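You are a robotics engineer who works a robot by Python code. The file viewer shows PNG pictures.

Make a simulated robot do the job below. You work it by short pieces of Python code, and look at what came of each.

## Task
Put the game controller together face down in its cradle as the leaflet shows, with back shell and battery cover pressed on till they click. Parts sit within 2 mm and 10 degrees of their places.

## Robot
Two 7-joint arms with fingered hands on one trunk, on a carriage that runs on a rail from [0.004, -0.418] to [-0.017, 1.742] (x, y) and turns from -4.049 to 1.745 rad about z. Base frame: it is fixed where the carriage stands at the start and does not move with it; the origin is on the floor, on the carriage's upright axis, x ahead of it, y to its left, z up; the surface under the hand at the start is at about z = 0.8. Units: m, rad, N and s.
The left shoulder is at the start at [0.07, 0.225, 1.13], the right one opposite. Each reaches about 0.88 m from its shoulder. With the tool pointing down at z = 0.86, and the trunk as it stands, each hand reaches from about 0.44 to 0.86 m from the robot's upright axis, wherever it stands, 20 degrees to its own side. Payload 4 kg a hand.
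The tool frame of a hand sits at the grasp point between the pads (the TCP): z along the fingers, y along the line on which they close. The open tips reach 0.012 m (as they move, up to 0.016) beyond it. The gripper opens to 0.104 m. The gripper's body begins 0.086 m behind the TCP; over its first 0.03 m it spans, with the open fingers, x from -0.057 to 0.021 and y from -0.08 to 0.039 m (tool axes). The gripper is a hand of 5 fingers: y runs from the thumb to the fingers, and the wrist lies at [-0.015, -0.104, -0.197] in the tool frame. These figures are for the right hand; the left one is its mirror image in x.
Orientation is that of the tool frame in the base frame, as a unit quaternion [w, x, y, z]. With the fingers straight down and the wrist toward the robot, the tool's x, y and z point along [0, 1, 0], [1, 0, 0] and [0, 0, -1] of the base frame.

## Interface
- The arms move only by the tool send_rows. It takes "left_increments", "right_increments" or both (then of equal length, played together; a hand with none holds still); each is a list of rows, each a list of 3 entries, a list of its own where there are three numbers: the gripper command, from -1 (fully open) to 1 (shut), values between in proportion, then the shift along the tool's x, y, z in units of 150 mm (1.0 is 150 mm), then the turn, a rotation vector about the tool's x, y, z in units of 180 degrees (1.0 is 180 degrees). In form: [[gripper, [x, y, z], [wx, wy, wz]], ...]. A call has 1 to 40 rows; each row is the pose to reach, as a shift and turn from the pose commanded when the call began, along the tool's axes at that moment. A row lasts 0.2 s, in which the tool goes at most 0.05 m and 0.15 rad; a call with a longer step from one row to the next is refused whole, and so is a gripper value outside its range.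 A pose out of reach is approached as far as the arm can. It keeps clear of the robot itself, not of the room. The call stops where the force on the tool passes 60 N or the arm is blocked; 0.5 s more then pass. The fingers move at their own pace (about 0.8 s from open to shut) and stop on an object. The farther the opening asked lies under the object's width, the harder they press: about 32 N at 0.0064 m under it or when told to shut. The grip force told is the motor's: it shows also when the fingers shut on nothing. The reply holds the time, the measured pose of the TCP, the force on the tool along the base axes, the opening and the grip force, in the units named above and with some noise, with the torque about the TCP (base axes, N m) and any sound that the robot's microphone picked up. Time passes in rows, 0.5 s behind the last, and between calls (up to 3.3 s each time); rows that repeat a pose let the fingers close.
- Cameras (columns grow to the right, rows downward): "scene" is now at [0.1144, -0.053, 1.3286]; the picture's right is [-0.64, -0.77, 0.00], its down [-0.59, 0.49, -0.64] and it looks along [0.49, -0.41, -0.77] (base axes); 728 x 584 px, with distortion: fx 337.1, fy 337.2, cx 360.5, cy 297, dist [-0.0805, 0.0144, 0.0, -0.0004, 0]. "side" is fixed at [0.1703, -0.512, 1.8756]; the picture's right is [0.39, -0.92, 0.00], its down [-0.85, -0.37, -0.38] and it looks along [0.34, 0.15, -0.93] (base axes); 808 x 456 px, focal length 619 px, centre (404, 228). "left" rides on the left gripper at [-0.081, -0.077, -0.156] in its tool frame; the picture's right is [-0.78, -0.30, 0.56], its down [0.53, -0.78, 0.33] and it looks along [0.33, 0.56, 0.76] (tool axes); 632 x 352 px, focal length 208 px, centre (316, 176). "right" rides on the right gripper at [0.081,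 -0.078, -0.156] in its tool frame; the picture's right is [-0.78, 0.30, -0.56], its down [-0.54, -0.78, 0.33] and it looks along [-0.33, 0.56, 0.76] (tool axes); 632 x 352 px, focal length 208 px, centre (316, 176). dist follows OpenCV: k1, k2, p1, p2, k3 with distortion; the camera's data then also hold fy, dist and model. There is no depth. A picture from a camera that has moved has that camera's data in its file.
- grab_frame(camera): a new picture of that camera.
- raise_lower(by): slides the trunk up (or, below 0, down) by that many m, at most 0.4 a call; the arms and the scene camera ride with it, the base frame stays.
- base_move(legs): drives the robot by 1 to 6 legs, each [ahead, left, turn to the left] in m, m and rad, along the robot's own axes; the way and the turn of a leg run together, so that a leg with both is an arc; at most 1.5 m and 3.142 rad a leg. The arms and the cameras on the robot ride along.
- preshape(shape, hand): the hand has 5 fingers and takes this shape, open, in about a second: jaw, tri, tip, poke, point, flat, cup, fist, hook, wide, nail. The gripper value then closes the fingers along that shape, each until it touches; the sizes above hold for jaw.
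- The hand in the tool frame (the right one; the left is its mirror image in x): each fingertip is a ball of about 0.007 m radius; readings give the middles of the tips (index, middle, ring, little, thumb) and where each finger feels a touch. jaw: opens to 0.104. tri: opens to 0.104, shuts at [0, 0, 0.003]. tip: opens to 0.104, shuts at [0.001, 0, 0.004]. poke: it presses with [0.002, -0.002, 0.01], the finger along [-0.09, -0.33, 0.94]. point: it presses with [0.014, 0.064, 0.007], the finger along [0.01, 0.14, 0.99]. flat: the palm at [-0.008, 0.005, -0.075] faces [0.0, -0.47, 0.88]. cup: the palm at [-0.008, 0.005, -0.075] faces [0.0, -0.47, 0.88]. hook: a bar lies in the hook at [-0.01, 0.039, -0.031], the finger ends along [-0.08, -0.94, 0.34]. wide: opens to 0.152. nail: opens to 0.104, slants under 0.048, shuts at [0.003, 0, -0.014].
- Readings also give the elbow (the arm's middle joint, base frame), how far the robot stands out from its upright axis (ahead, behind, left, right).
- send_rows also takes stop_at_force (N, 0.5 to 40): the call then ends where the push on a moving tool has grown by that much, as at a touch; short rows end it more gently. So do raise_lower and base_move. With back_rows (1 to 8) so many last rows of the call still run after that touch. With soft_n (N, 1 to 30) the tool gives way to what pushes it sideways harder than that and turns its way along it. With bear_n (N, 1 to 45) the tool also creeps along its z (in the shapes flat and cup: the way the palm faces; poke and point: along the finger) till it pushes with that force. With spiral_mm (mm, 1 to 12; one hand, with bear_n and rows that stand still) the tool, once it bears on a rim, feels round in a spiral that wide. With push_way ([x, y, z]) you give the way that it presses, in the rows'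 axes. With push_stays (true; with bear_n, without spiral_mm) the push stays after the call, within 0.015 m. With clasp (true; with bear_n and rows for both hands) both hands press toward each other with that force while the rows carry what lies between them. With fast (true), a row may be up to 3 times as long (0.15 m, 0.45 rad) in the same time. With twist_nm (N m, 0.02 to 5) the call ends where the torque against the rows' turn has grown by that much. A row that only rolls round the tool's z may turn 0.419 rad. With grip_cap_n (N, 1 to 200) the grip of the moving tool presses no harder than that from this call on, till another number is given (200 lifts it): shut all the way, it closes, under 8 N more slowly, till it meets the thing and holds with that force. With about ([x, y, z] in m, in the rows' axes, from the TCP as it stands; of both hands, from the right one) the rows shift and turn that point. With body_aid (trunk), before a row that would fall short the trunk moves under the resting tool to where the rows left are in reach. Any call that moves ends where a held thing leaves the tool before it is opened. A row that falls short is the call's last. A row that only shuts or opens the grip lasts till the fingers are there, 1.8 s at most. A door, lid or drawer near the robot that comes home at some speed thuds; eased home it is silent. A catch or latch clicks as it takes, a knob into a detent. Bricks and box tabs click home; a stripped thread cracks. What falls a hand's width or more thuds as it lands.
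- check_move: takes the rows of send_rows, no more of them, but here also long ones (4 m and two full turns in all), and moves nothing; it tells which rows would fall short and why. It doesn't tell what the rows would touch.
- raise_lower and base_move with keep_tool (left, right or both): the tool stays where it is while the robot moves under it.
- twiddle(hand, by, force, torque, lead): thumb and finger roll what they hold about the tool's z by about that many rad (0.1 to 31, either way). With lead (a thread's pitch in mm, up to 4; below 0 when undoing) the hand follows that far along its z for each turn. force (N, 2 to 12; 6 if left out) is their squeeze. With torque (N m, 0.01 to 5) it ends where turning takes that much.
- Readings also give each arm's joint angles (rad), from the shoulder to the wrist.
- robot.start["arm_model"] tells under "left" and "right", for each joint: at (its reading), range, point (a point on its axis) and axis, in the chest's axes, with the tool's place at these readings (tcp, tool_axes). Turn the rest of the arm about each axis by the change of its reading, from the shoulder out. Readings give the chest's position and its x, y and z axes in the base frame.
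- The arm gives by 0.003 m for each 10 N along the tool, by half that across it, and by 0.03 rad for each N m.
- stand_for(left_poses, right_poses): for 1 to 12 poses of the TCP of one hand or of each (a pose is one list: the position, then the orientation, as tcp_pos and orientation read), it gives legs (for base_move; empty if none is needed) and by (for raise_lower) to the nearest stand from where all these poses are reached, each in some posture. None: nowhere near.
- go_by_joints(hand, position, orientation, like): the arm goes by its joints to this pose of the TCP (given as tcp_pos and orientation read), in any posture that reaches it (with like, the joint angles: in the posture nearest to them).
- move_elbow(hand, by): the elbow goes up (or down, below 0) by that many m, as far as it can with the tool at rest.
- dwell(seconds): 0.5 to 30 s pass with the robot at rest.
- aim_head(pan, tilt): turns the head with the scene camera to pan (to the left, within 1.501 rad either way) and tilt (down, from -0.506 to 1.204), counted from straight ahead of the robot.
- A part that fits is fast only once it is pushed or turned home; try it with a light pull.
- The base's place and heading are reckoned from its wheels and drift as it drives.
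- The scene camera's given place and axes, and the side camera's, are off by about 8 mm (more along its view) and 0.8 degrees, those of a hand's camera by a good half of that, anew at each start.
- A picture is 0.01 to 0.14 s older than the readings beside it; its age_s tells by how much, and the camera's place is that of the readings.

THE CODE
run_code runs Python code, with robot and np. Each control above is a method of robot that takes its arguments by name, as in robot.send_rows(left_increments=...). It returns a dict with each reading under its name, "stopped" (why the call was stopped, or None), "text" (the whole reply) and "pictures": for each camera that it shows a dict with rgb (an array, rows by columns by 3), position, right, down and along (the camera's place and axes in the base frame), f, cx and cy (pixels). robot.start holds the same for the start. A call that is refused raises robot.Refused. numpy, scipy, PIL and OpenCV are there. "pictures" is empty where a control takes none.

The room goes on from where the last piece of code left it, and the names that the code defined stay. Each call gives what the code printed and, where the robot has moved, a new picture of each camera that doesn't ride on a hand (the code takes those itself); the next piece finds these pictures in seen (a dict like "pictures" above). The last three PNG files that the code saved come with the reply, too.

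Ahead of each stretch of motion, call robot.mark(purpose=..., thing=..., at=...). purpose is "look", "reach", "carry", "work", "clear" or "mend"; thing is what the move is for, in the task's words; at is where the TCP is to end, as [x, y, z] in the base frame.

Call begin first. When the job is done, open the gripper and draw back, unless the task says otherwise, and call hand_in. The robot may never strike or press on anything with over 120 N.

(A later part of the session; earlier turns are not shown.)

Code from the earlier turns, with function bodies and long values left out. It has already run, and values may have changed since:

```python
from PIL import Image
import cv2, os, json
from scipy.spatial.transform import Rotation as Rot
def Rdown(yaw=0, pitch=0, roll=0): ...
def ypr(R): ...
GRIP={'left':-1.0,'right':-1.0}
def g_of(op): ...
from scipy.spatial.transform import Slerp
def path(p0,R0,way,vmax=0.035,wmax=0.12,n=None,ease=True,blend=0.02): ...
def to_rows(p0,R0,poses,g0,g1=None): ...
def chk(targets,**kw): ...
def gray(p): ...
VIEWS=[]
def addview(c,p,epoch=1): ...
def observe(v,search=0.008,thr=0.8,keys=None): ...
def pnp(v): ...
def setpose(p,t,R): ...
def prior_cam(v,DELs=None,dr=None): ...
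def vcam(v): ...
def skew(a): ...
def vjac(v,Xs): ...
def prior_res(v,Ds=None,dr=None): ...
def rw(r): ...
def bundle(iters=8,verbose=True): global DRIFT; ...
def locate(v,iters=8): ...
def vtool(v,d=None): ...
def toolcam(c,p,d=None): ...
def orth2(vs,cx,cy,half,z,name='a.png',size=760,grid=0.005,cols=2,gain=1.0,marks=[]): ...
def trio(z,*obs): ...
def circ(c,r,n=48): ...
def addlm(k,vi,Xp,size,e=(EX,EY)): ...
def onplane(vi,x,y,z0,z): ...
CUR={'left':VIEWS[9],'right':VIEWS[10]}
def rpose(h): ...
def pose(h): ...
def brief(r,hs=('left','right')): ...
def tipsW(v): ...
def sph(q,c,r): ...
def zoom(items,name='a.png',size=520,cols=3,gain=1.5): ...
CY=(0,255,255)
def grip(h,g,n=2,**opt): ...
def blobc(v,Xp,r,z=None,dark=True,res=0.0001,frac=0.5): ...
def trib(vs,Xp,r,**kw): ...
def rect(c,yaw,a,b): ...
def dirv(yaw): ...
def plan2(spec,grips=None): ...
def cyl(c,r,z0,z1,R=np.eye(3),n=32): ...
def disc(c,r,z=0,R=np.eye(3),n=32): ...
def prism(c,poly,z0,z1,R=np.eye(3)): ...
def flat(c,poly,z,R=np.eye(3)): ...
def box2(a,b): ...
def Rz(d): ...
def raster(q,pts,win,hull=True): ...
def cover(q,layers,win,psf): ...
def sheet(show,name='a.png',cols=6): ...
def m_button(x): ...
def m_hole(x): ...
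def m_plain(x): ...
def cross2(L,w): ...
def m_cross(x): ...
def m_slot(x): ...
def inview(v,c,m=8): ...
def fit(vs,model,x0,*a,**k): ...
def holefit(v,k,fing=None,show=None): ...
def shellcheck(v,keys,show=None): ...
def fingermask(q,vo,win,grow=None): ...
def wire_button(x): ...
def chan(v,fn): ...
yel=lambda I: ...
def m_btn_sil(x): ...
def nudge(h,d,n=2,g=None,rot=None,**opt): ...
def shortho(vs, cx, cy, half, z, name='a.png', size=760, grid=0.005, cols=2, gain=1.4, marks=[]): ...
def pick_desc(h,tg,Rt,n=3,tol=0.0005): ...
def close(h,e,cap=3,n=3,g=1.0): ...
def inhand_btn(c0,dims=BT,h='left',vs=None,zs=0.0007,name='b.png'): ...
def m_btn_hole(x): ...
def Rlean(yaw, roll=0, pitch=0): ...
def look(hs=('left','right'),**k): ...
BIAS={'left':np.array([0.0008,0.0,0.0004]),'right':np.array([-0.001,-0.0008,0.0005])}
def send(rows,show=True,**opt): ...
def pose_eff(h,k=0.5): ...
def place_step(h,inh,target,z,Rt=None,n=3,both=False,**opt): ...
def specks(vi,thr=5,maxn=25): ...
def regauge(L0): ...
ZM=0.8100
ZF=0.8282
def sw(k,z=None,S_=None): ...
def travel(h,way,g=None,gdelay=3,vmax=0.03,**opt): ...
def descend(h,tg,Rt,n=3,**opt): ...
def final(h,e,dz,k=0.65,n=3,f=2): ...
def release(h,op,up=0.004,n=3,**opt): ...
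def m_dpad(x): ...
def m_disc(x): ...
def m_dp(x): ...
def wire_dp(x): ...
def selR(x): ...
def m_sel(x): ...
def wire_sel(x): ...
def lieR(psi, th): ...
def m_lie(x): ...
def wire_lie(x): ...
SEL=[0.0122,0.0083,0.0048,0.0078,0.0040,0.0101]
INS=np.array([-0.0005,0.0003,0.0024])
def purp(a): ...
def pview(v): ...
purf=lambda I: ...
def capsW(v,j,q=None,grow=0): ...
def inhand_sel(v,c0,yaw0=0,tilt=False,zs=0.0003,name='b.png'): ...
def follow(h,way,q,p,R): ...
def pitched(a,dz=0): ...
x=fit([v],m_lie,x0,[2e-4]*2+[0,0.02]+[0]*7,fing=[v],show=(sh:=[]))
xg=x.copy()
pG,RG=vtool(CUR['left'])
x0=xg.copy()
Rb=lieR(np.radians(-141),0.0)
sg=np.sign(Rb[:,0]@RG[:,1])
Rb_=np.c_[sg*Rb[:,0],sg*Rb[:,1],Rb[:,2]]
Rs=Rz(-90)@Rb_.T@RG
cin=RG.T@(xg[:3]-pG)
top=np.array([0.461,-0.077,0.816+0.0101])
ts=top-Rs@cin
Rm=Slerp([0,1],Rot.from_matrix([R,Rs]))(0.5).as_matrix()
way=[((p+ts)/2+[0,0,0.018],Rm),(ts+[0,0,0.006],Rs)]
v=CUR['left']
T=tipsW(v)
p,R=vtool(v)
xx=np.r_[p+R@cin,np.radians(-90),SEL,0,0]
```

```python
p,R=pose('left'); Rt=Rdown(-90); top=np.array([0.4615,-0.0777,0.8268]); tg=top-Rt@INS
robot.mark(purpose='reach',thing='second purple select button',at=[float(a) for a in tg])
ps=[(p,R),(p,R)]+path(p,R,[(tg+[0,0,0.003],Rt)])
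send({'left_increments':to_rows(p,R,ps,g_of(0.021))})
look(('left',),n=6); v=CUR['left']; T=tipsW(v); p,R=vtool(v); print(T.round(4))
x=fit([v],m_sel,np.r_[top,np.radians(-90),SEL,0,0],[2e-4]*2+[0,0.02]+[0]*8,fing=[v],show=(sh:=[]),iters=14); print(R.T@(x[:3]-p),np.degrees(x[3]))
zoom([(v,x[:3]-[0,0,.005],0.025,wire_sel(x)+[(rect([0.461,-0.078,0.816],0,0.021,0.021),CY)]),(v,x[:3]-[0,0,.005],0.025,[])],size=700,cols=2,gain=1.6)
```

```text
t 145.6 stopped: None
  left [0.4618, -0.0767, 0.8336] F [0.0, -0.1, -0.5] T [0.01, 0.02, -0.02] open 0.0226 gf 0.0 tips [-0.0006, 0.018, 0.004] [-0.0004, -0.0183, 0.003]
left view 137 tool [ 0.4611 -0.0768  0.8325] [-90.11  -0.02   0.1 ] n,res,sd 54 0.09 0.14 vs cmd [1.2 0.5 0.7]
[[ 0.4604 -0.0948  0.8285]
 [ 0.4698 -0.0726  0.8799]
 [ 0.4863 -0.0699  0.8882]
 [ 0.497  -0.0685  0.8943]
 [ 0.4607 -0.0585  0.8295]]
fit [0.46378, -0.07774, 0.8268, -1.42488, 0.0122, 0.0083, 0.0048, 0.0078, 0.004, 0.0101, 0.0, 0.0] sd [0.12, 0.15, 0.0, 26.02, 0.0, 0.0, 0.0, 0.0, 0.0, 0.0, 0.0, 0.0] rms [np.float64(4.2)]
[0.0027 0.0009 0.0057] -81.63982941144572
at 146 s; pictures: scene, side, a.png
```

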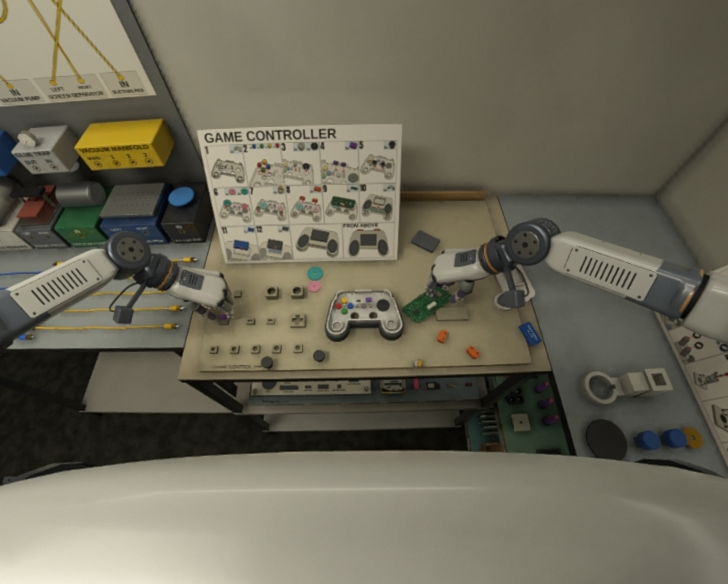

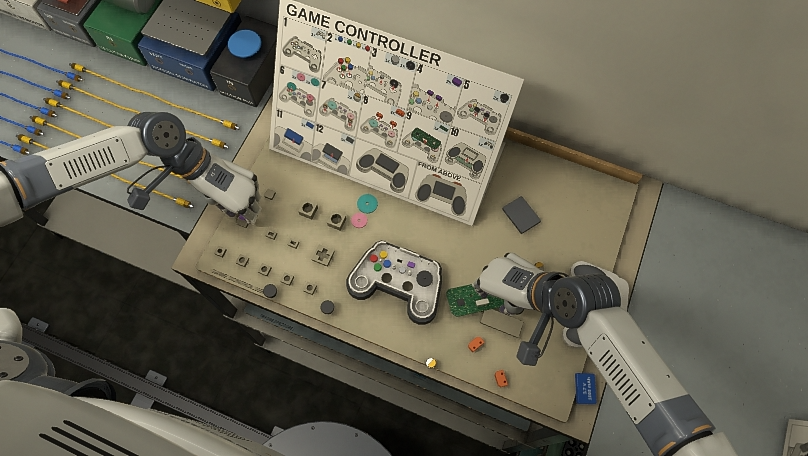

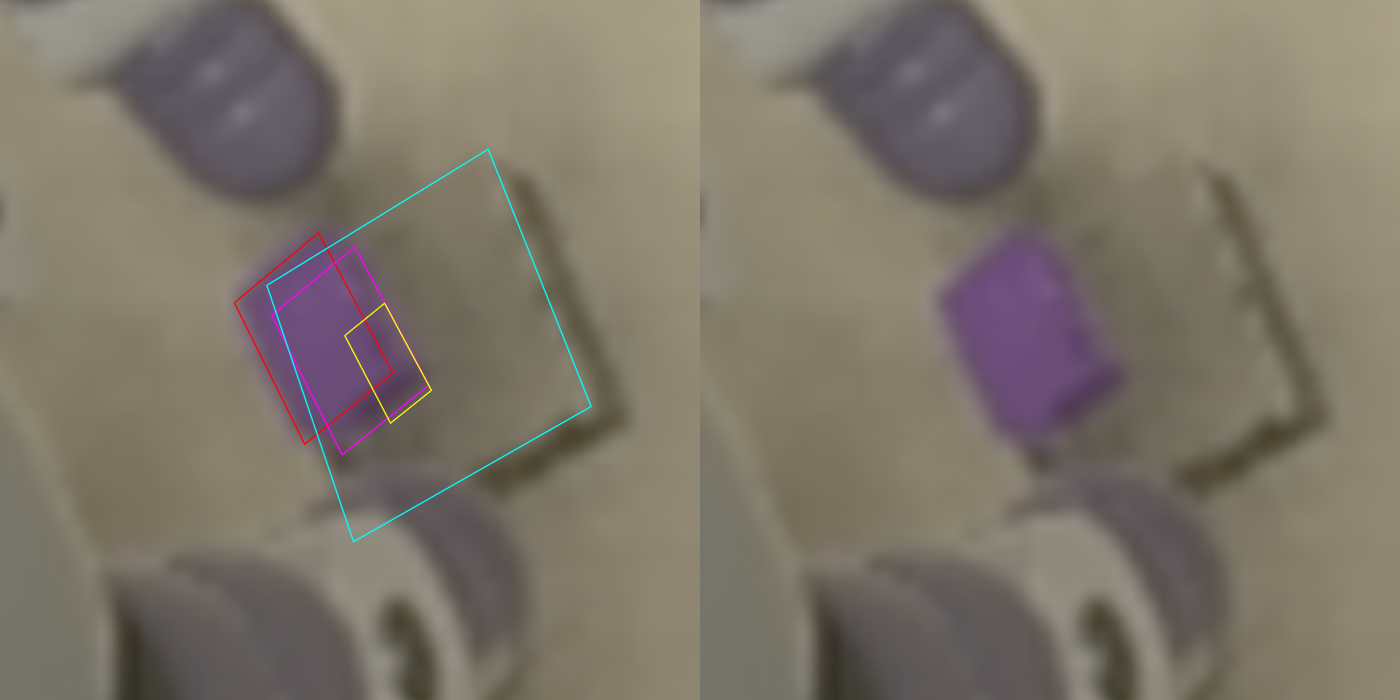

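```python
def m_ped(x): R=Rz(np.degrees(x[5])); return [prism(x[:3],box2(x[3],x[4]),ZM-x[2],0,R),flat(x[:3],box2(x[3],x[4]),0,R)]
xp=fit([VIEWS[i] for i in (130,131,92,34,134,135)],m_ped,[0.461,-0.078,0.816,0.021,0.021,0],[2e-4]*5+[0.01],show=(sh:=[]))
sheet(sh,'b.png',6)
x=fit([v],m_sel,np.r_[x[:2],xp[2]+0.0101,x[3],SEL,0,0],[2e-4]*2+[0,0.02]+[0]*8,fing=[v],show=(sh:=[]),iters=14); print(R.T@(x[:3]-p),np.degrees(x[3]))
xs2=x.copy(); Rt=Rdown(np.degrees(x[3])-0.5); tg=x[:3]-Rt@np.array([-0.0004,0.0,0.0025])
e=descend('left',tg,Rt,n=2,stop_at_force=3)
v=CUR['left']; p,R=vtool(v); T=tipsW(v)
x=fit([v],m_sel,xs2,[2e-4]*2+[0,0.02]+[0]*8,fing=[v],show=(sh:=[])); print(R.T@(x[:3]-p),np.degrees(x[3]))
zoom([(w,x[:3],0.025,wire_sel(x)+[(sph(vcam(w),T[0],.0063),CY),(sph(vcam(w),T[4],.0077),CY)]) for w in (v,)],size=700,cols=1)
```

```text
fit [0.46082, -0.07762, 0.81598, 0.02056, 0.02086, 0.01126] sd [0.03, 0.02, 0.04, 0.05, 0.04, 2.16] rms [np.float64(4.1), np.float64(3.7), np.float64(4.7), np.float64(4.9), np.float64(4.9), np.float64(5.9)]
fit [0.46418, -0.07806, 0.82608, -1.41127, 0.0122, 0.0083, 0.0048, 0.0078, 0.004, 0.0101, 0.0, 0.0] sd [0.12, 0.15, 0.0, 30.94, 0.0, 0.0, 0.0, 0.0, 0.0, 0.0, 0.0, 0.0] rms [np.float64(4.2)]
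[0.0031 0.0012 0.0065] -80.85994899023892
t 146.4 stopped: None
  left [0.4645, -0.077, 0.8288] F [0.2, 1.1, 0.1] T [-0.02, 0.01, 0.01] open 0.0226 gf 0.1 tips [-0.0006, 0.018, 0.004] [-0.0004, -0.0183, 0.003]
left view 138 tool [ 0.4649 -0.078   0.8284] [-81.33   0.08  -0.05] n,res,sd 59 0.06 0.11 vs cmd [1.1 0.3 0.5]
err [-0.36 -0.01  0.15]
fit [0.46406, -0.07851, 0.82608, -1.43122, 0.0122, 0.0083, 0.0048, 0.0078, 0.004, 0.0101, 0.0, 0.0] sd [0.12, 0.11, 0.0, 26.83, 0.0, 0.0, 0.0, 0.0, 0.0, 0.0, 0.0, 0.0] rms [np.float64(4.6)]
[-0.0009  0.0004  0.0024] -82.0027453049117
at 146 s; pictures: scene, side, b.png, a.png
```

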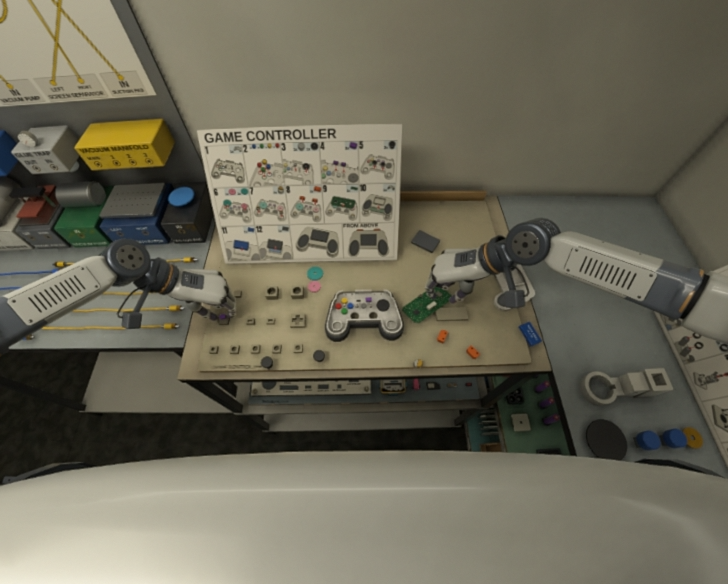

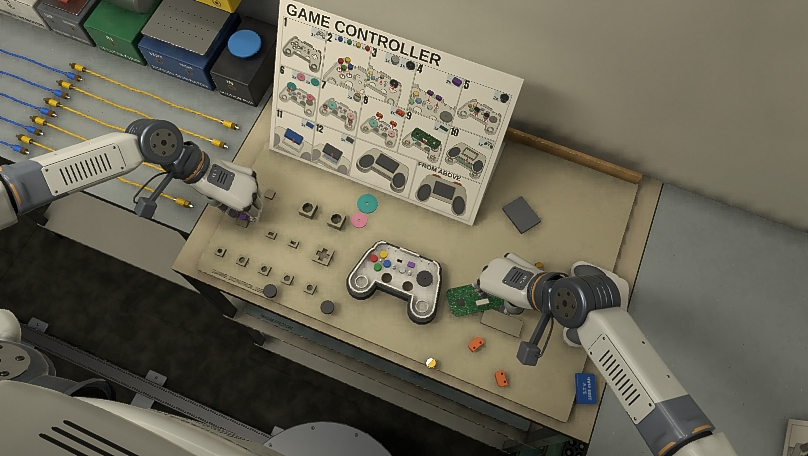

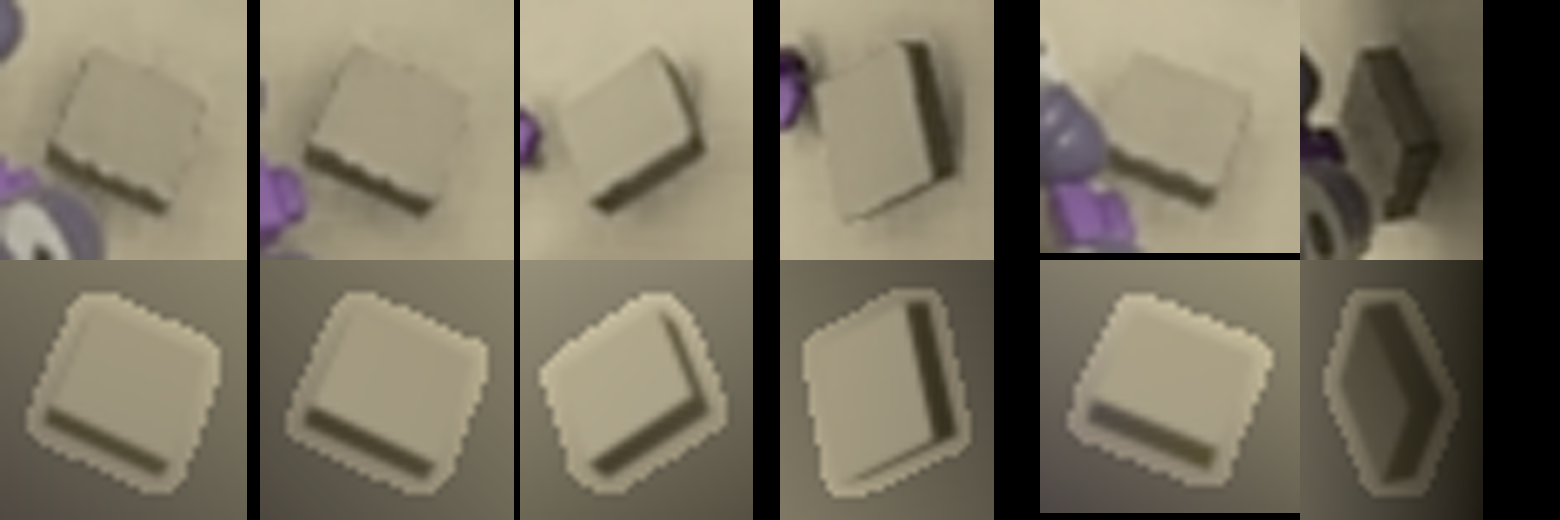

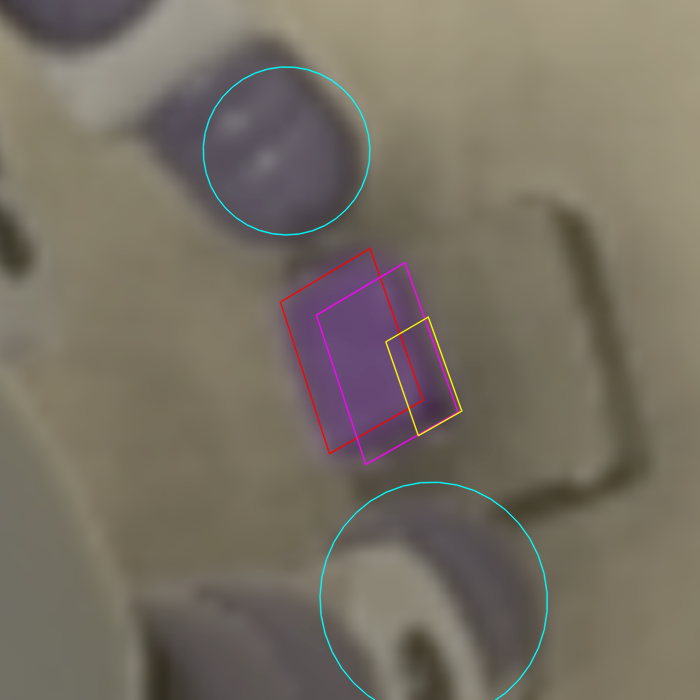

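```python
close('left',np.array([-0.0001,0.0,0.0]),cap=3)
look(('left',),n=6); v=CUR['left']; p,R=vtool(v)
ih,x,sh=inhand_sel(v,np.array([-0.0005,0.0003,xs2[2]*0+p[2]-xs2[2]])); print(p[2]-xs2[2])
zoom([(v,x[:3],0.025,wire_sel(x))],size=600,cols=1,gain=1.8)
```

```text
t 147.7 stopped: None
  left [0.4646, -0.077, 0.829] F [-0.9, 0.1, 0.8] T [0.01, 0.05, 0.02] open 0.0095 gf 2.9 tips [-0.0002, 0.0117, 0.0034] [-0.0004, -0.013, 0.003]
  > left_mean force: [-0.06, -0.19, 0.68]
  > left_touch: [[-0.0012, 0.0061, 0.0041], -, -, -, [-0.0001, -0.007, 0.0028]]
  > right_mean force: [0.37, -0.45, 0.29]
left view 139 tool [ 0.4651 -0.0779  0.8286] [-81.38   0.05   0.01] n,res,sd 58 0.07 0.12 vs cmd [1.4 0.3 0.7]
fit [0.46465, -0.07786, 0.82579, -1.43016, 0.0122, 0.0083, 0.0048, 0.0078, 0.004, 0.0101, 0.0, 0.0] sd [0.15, 0.15, 0.25, 9.34, 0.0, 0.0, 0.0, 0.0, 0.0, 0.0, 0.0, 0.0] rms [np.float64(7.7)]
inh [-0.44 -0.14  2.84] yaw rel -0.6 tips [-0.3  -0.65  3.2 ]
0.00255305467422684
at 148 s; pictures: scene, side, a.png
```

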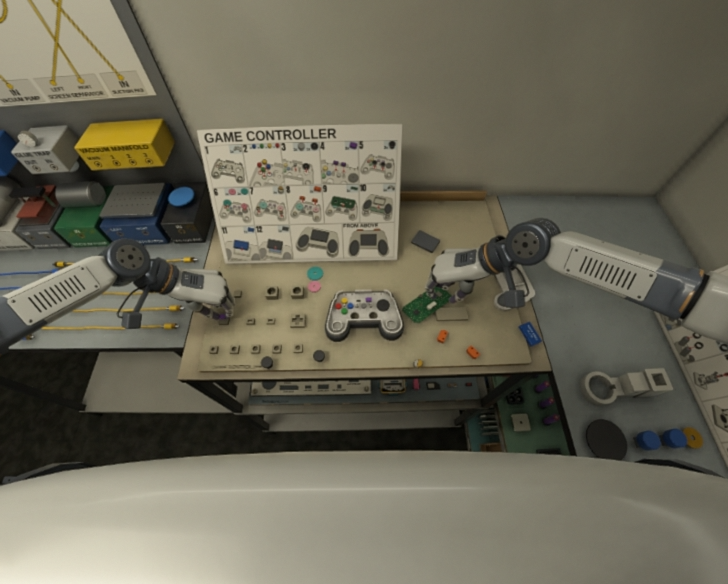

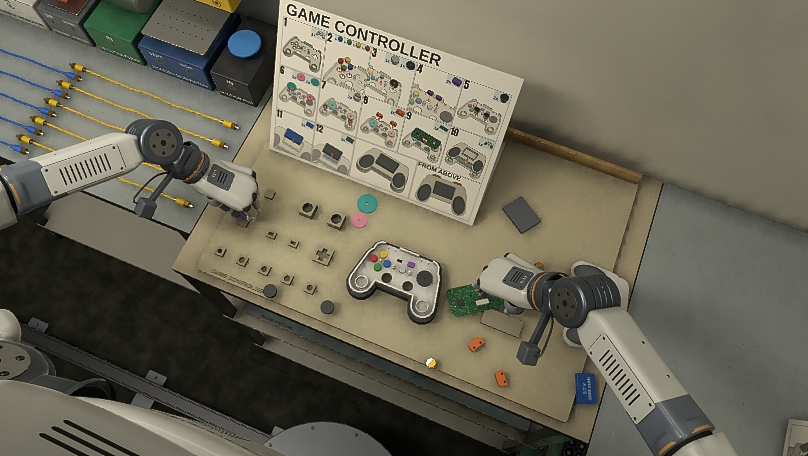

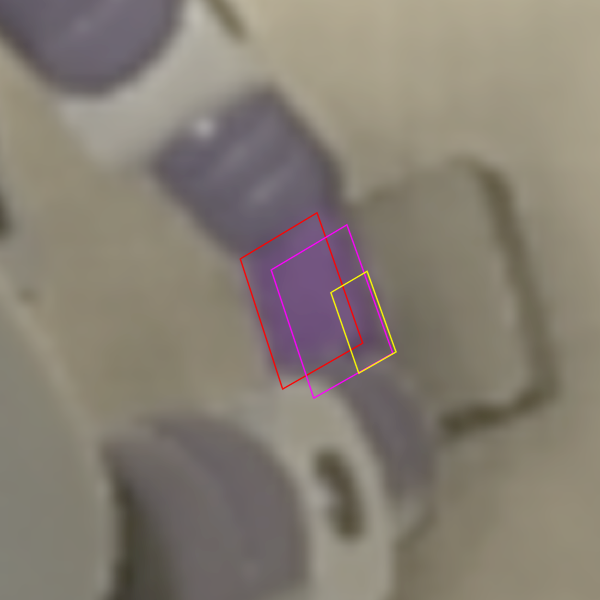

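```python
inh=np.array([-0.0005,-0.0002,0.0027]); Rt=Rdown(-89.5); BIAS['left']=np.array([-0.0002,0.0004,0.0006])
tE=sw('E1')+[0.0002,-0.00015,0]; tgt=np.r_[tE[:2],0.847]-Rt@inh*np.array([1,1,0])
robot.mark(purpose='carry',thing='second purple select button',at=[float(a) for a in np.r_[tE[:2],0.840]])
p,R=pose('left')
way=[(p+[0,-0.004,0.025],R),(np.r_[0.485,-0.25,0.874],Rdown(-86)),(tgt+[0,0.006,0.02],Rt),(tgt,Rt)]
travel('left',way,vmax=0.035)
look(n=6); v=CUR['left']; p,R=vtool(v)
ih,x,sh=inhand_sel(v,inh); print((tE-x[:3])*1000); shellcheck(v,['S1','S2','E1']); shellcheck(CUR['right'],['S1','S2','E1'])
zoom([(w,x[:3]-[0,0,.006],0.025,wire_sel(x)+[(rect(tE,90,0.009,0.005),CY)]) for w in (v,CUR['right'])],size=700,cols=2,gain=1.7)
```

```text
t 150.5 stopped: None
  left [0.5, -0.3769, 0.8461] F [0.4, 0.3, 0.6] T [0.0, -0.03, -0.01] open 0.0089 gf 3.5 tips [-0.0002, 0.0117, 0.0034] [-0.0004, -0.013, 0.003]
  > left_touch: [[-0.0011, 0.0063, 0.0039], -, -, -, [-0.001, -0.0068, 0.0035]]
left view 140 tool [ 0.4996 -0.3764  0.8466] [-89.43   0.22  -0.29] n,res,sd 13 0.22 0.1 vs cmd [0.2 0.7 0.3]
right view 141 tool [ 0.483  -0.5548  0.865 ] [75.24 -0.26  0.12] n,res,sd 63 0.03 0.08 vs cmd [-0.5 -0.8  1. ]
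fit [0.49892, -0.37527, 0.84425, -1.58456, 0.0122, 0.0083, 0.0048, 0.0078, 0.004, 0.0101, 0.0, 0.0] sd [0.14, 0.2, 0.27, 11.06, 0.0, 0.0, 0.0, 0.0, 0.0, 0.0, 0.0, 0.0] rms [np.float64(7.3)]
inh [-0.65 -1.12  2.38] yaw rel -1.4 tips [-0.3  -0.65  3.2 ]
[ -0.7063  -1.3572 -16.0541]
left {'S1': [0.2, -0.13], 'S2': [0.02, 0.08], 'E1': [0.27, -0.0]}
right {'S1': [-0.02, 0.15], 'S2': [0.09, -0.12], 'E1': [0.35, -0.23]}
at 151 s; pictures: scene, side, a.png
```

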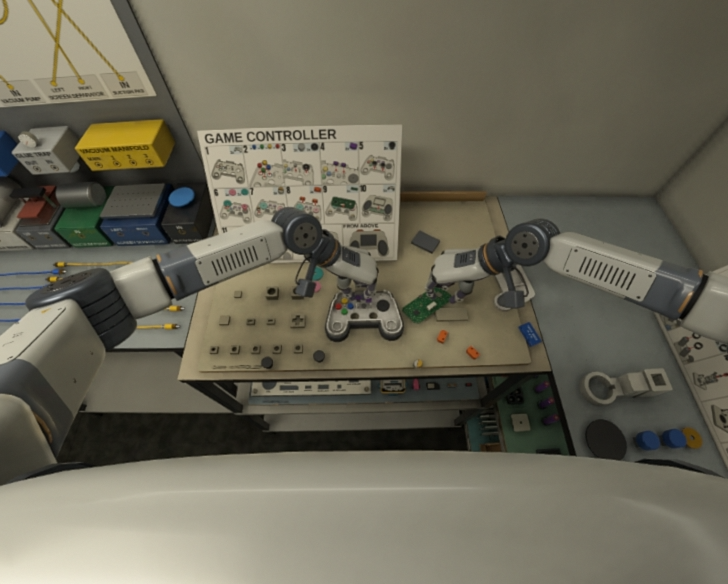

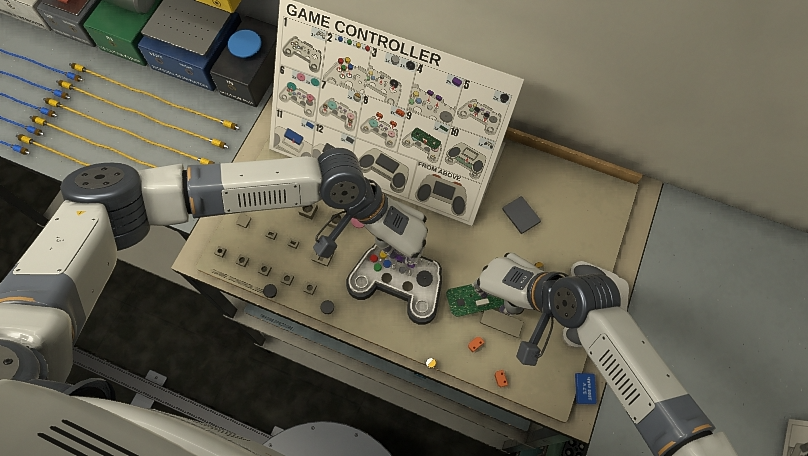

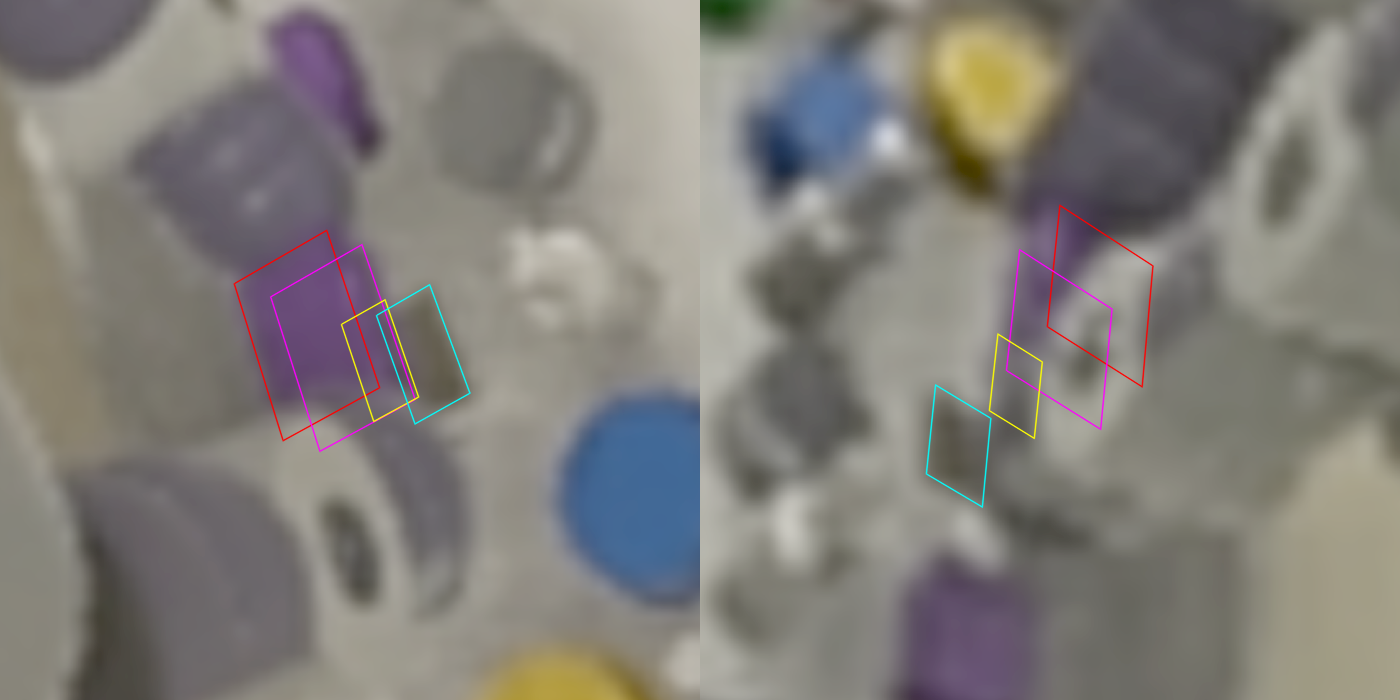

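```python
inh=np.array([-0.00052,-0.00095,0.00265]); tE=sw('E1')+[0.0002,-0.0001,0]
e=place_step('left',inh,tE,0.8421,Rdown(-88.9),both=True,stop_at_force=3)
v=CUR['left']; p,R=vtool(v)
ih,x,sh=inhand_sel(v,inh); print((tE-x[:3])*1000); shellcheck(v,['S1','S2'])
zoom([(w,x[:3]-[0,0,.006],0.025,wire_sel(x)+[(rect(tE,90,0.009,0.005),CY)]) for w in (v,CUR['right'])],size=700,cols=2,gain=1.7)
```

```text
t 151.5 stopped: None
  left [0.5001, -0.3776, 0.8424] F [-0.1, 0.2, 1.1] T [-0.01, -0.02, 0.02] open 0.0089 gf 2.9 tips [-0.0002, 0.0117, 0.0034] [-0.0004, -0.013, 0.003]
  > left_touch: [[-0.0022, 0.0079, 0.0048], -, -, -, [-0.0012, -0.007, 0.0031]]
left view 142 tool [ 0.4992 -0.3778  0.8424] [-88.99  -0.37  -0.21] n,res,sd 12 0.26 0.11 vs cmd [0.5 0.2 0.7]
right view 143 tool [ 0.4829 -0.5549  0.865 ] [75.22 -0.27  0.14] n,res,sd 64 0.02 0.08 vs cmd [-0.7 -0.9  1. ]
part err [-0.48  0.33] z 0.8424
fit [0.49856, -0.37659, 0.83976, -1.56561, 0.0122, 0.0083, 0.0048, 0.0078, 0.004, 0.0101, 0.0, 0.0] sd [0.15, 0.12, 0.27, 9.18, 0.0, 0.0, 0.0, 0.0, 0.0, 0.0, 0.0, 0.0] rms [np.float64(7.1)]
inh [-0.65 -1.27  2.6 ] yaw rel -0.7 tips [-0.3  -0.65  3.2 ]
[ -0.3412   0.0059 -11.5618]
left {'S1': [0.05, -0.58], 'S2': [0.09, -0.71]}
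at 152 s; pictures: scene, side, a.png
```

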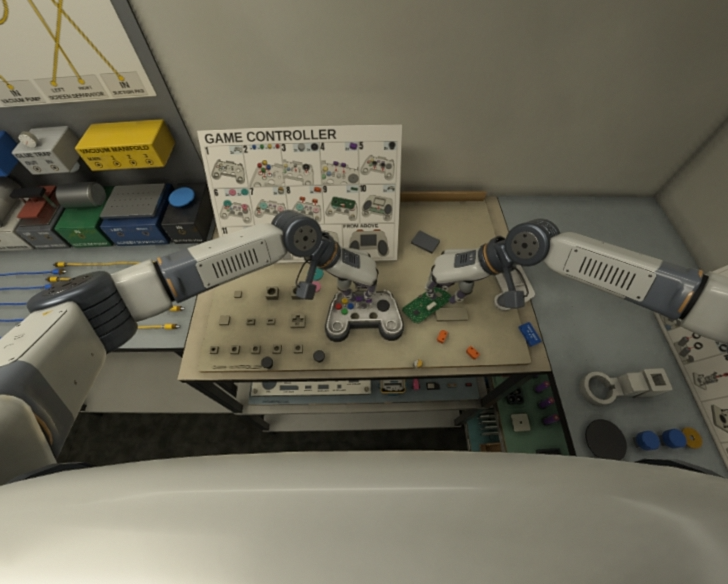

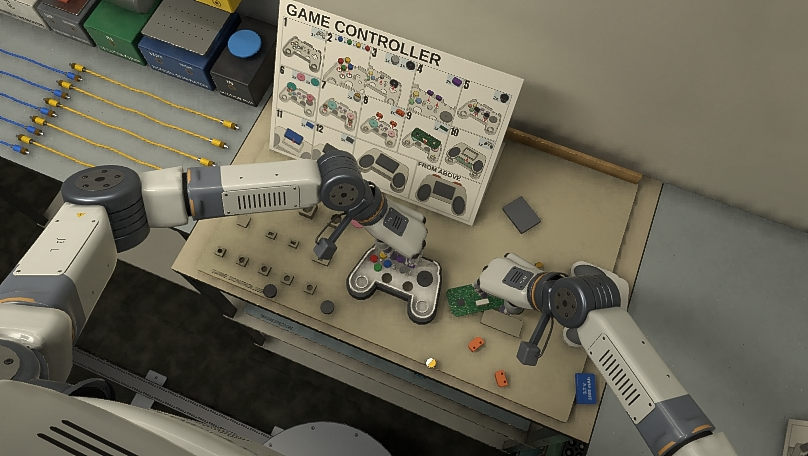

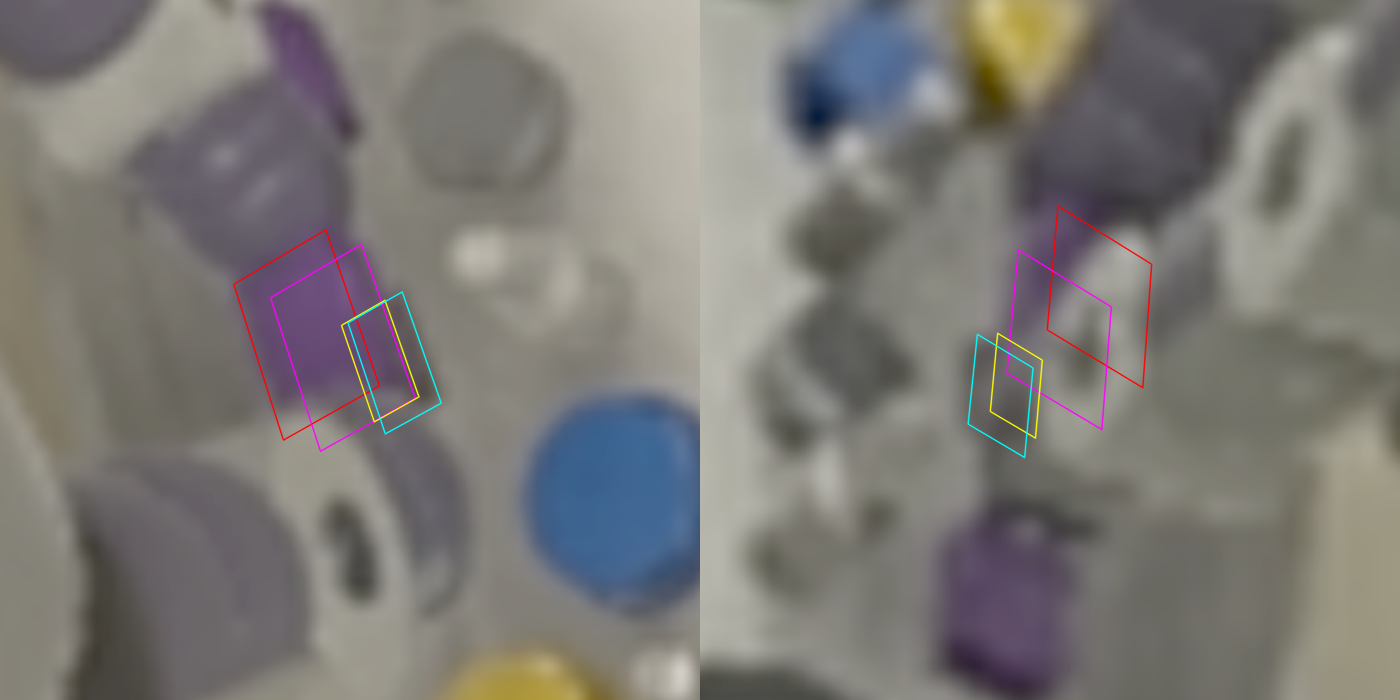

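```python
for i in (141,143): shellcheck(VIEWS[i],['S1','S2'])
for i in (140,142): shellcheck(VIEWS[i],['S1','S2'])
for i in (141,143):
    xe=fit([VIEWS[i]],m_sel,np.r_[sw('E2',ZF+0.0048),np.radians(-89.5),SEL[:5],0.0049,0,0],[2e-4]*2+[0,0.02]+[0]*8,fing=[VIEWS[i-1]],verbose=False); print((xe[:3]-sw('E2'))*1000,np.degrees(xe[3]))
for i in (140,141,142,143):
    xd=fit([VIEWS[i]],m_disc,list(sw('D',0.8324))+[0.0142,0.0045],[2e-4,2e-4,0,0,0],fing=[VIEWS[i-i%2]],verbose=False); print(i,(xd[:2]-sw('D')[:2])*1000)
print(tipsW(CUR['left'])[[0,4]]-sw((0,0)))
```

```text
right {'S1': [-0.02, 0.15], 'S2': [0.09, -0.12]}
right {'S1': [0.08, 0.02], 'S2': [-0.14, -0.39]}
left {'S1': [0.2, -0.13], 'S2': [0.02, 0.08]}
left {'S1': [0.05, -0.58], 'S2': [0.09, -0.71]}
[0.815  0.1587 4.8   ] -92.0243324280132
[ 0.4569 -0.0352  4.8   ] -86.85843852687283
140 [ 0.2537 -1.0887]
141 [ 0.1991 -0.2876]
142 [ 0.1348 -1.6344]
143 [ 0.0925 -0.5155]
[[ 0.0151 -0.002   0.0108]
 [ 0.0145  0.0227  0.0111]]
at 152 s; pictures: none, as the robot has not moved
```

```python
it=[]
for i in (139,140,142):
    w=VIEWS[i]; p,R=vtool(w); T=tipsW(w); xx=np.r_[p+R@[-0.0005,-0.0002,0.0026],np.radians(ypr(R)[0]-0.7),SEL,0,0]
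    it.append((w,p+R@[0,0.002,.004],0.02,wire_sel(xx)[:2]+[(sph(vcam(w),T[0],.0063),CY),(sph(vcam(w),T[4],.0077),CY)]))
zoom(it+[(chan(a,purf),b,c,d) for a,b,c,d in it],size=520,cols=3,gain=1.7)
```

```text
at 152 s; pictures: a.png
```

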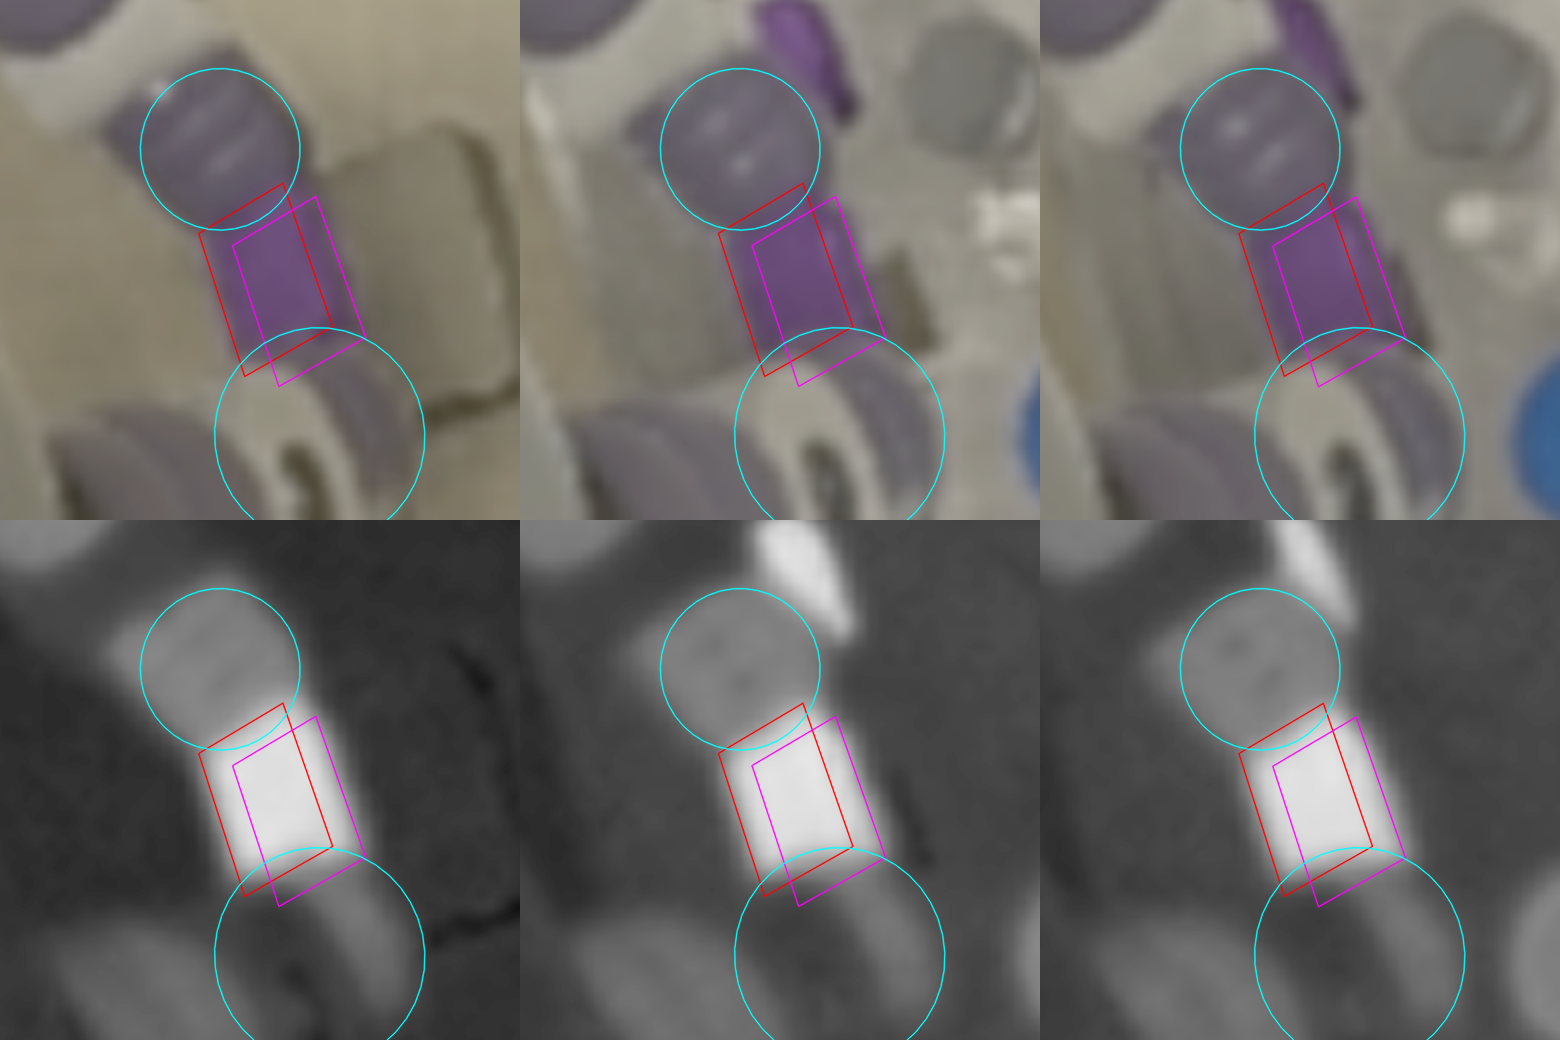

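```python
inh=np.array([-0.0006,-0.0004,0.0026])
final('left',np.array([-0.0005,-0.0001,0]),0.0026,k=0.75,f=4)
v=CUR['left']; p,R=vtool(v)
ih,x,sh=inhand_sel(v,inh); o=shellcheck(v,['S1','S2']); shellcheck(CUR['right'],['S1','S2']); print((sw('E1')-(p+R@inh))*1000)
xx=np.r_[p+R@inh,np.radians(ypr(R)[0]-0.7),SEL,0,0]; T=tipsW(v)
zoom([(w,x[:3]-[0,0,.003],0.022,wire_sel(xx)+[(sph(vcam(w),T[0],.0063),CY),(sph(vcam(w),T[4],.0077),CY)]) for w in (v,CUR['right'])],size=700,cols=2,gain=1.7)
```

```text
t 153.2 stopped: None
  left [0.4989, -0.3787, 0.8389] F [-0.4, 1.2, 2.4] T [0.06, -0.01, 0.02] open 0.0088 gf 3.2 tips [-0.0009, 0.0077, 0.0025] [-0.0015, -0.0096, 0.0017]
  > left_touch: [[-0.0018, 0.0083, 0.004], -, -, -, [-0.0037, -0.0099, 0.0072]]
left view 144 tool [ 0.4986 -0.3787  0.8397] [-88.94  -0.29  -0.24] n,res,sd 10 0.15 0.23 vs cmd [ 0.2 -0.6  0.7]
right view 145 tool [ 0.4826 -0.5549  0.8651] [75.22 -0.27  0.13] n,res,sd 64 0.03 0.08 vs cmd [-0.9 -0.9  1.1]
fit [0.49781, -0.37801, 0.83708, -1.64577, 0.0122, 0.0083, 0.0048, 0.0078, 0.004, 0.0101, 0.0, 0.0] sd [0.18, 0.17, 0.28, 22.03, 0.0, 0.0, 0.0, 0.0, 0.0, 0.0, 0.0, 0.0] rms [np.float64(8.5)]
inh [-0.74 -0.73  2.63] yaw rel -5.4 tips [-1.2  -0.95  2.1 ]
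left {'S1': [0.09, -0.48], 'S2': [-0.07, -0.42]}
right {'S1': [0.18, -0.11], 'S2': [-0.11, -0.35]}
[ 0.0563  1.8531 -8.9115]
at 153 s; pictures: scene, side, a.png
```

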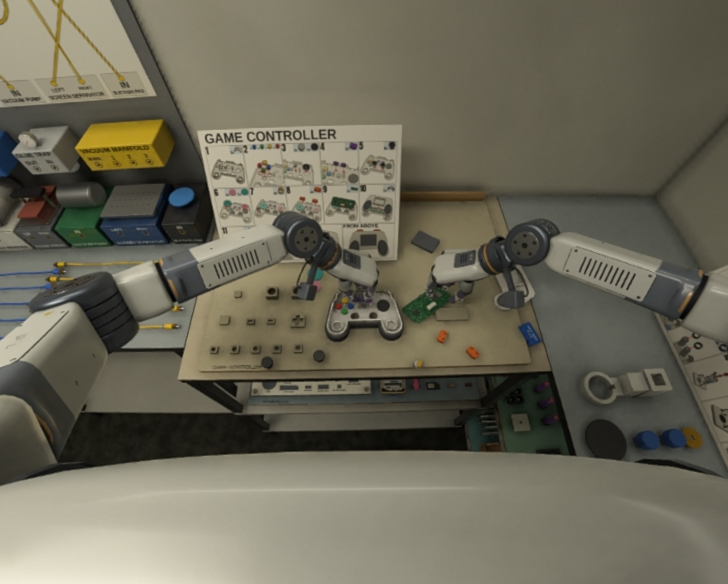

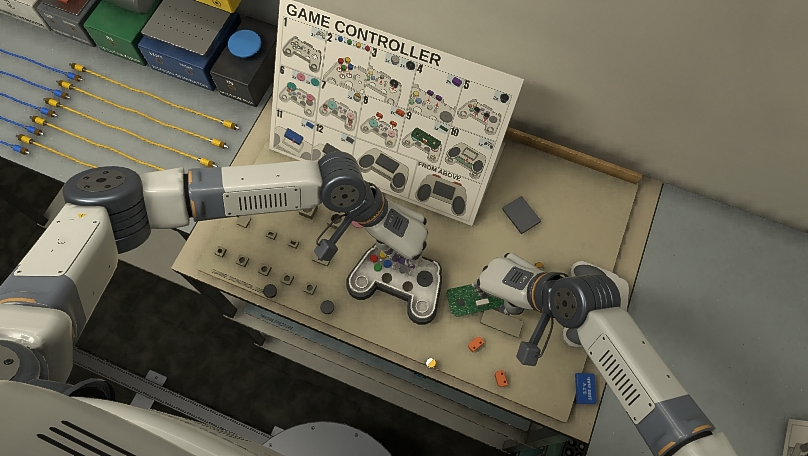

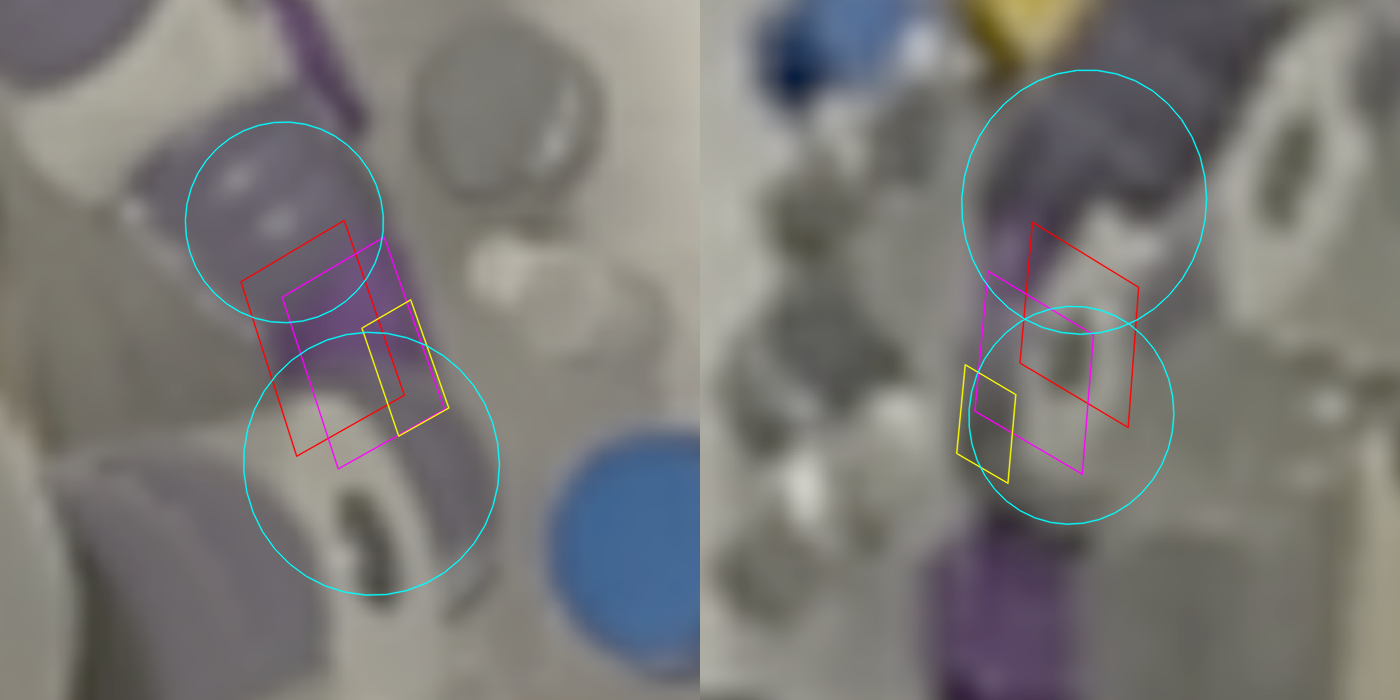

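```python
robot.mark(purpose='clear',thing='second purple select button',at=[0.4986,-0.378,0.848])
release('left',0.015,up=0.009)
look(n=6)
x=fit([CUR['left'],CUR['right']],m_sel,np.r_[sw('E1',ZF+0.0048),np.radians(-89.5),SEL[:5],0.0049,0,0],[2e-4]*3+[0.02]+[0]*8,fing=[CUR['left']],show=(sh:=[])); print((x[:3]-sw('E1'))*1000,np.degrees(x[3]))
x2=np.r_[sw('E2',ZF+0.0048),np.radians(-89.5),SEL[:5],0.0049,0,0]
zoom([(w,x[:3],0.03,wire_sel(x)[:2]+wire_sel(x2)[:2]) for w in (CUR['left'],CUR['right'])],size=700,cols=2,gain=1.7)
```

```text
t 154.9 stopped: None
  left [0.4989, -0.3778, 0.8487] F [0.8, -1.0, 0.0] T [0.0, 0.02, 0.01] open 0.0155 gf 0.0 tips [-0.0015, 0.0127, 0.0037] [-0.0011, -0.0147, 0.0027]
left view 146 tool [ 0.4981 -0.3778  0.8478] [-88.93  -0.33  -0.19] n,res,sd 9 0.33 0.11 vs cmd [-0.2  0.3 -0.3]
right view 147 tool [ 0.4829 -0.5549  0.865 ] [75.22 -0.28  0.12] n,res,sd 65 0.03 0.07 vs cmd [-0.7 -1.   1. ]
fit [0.49493, -0.37669, 0.83461, -1.6858, 0.0122, 0.0083, 0.0048, 0.0078, 0.004, 0.0049, 0.0, 0.0] sd [0.13, 0.14, 0.19, 25.71, 0.0, 0.0, 0.0, 0.0, 0.0, 0.0, 0.0, 0.0] rms [np.float64(4.3), np.float64(7.4)]
[-3.0813 -0.2045  6.415 ] -96.58927924391797
at 155 s; pictures: scene, side, a.png
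```

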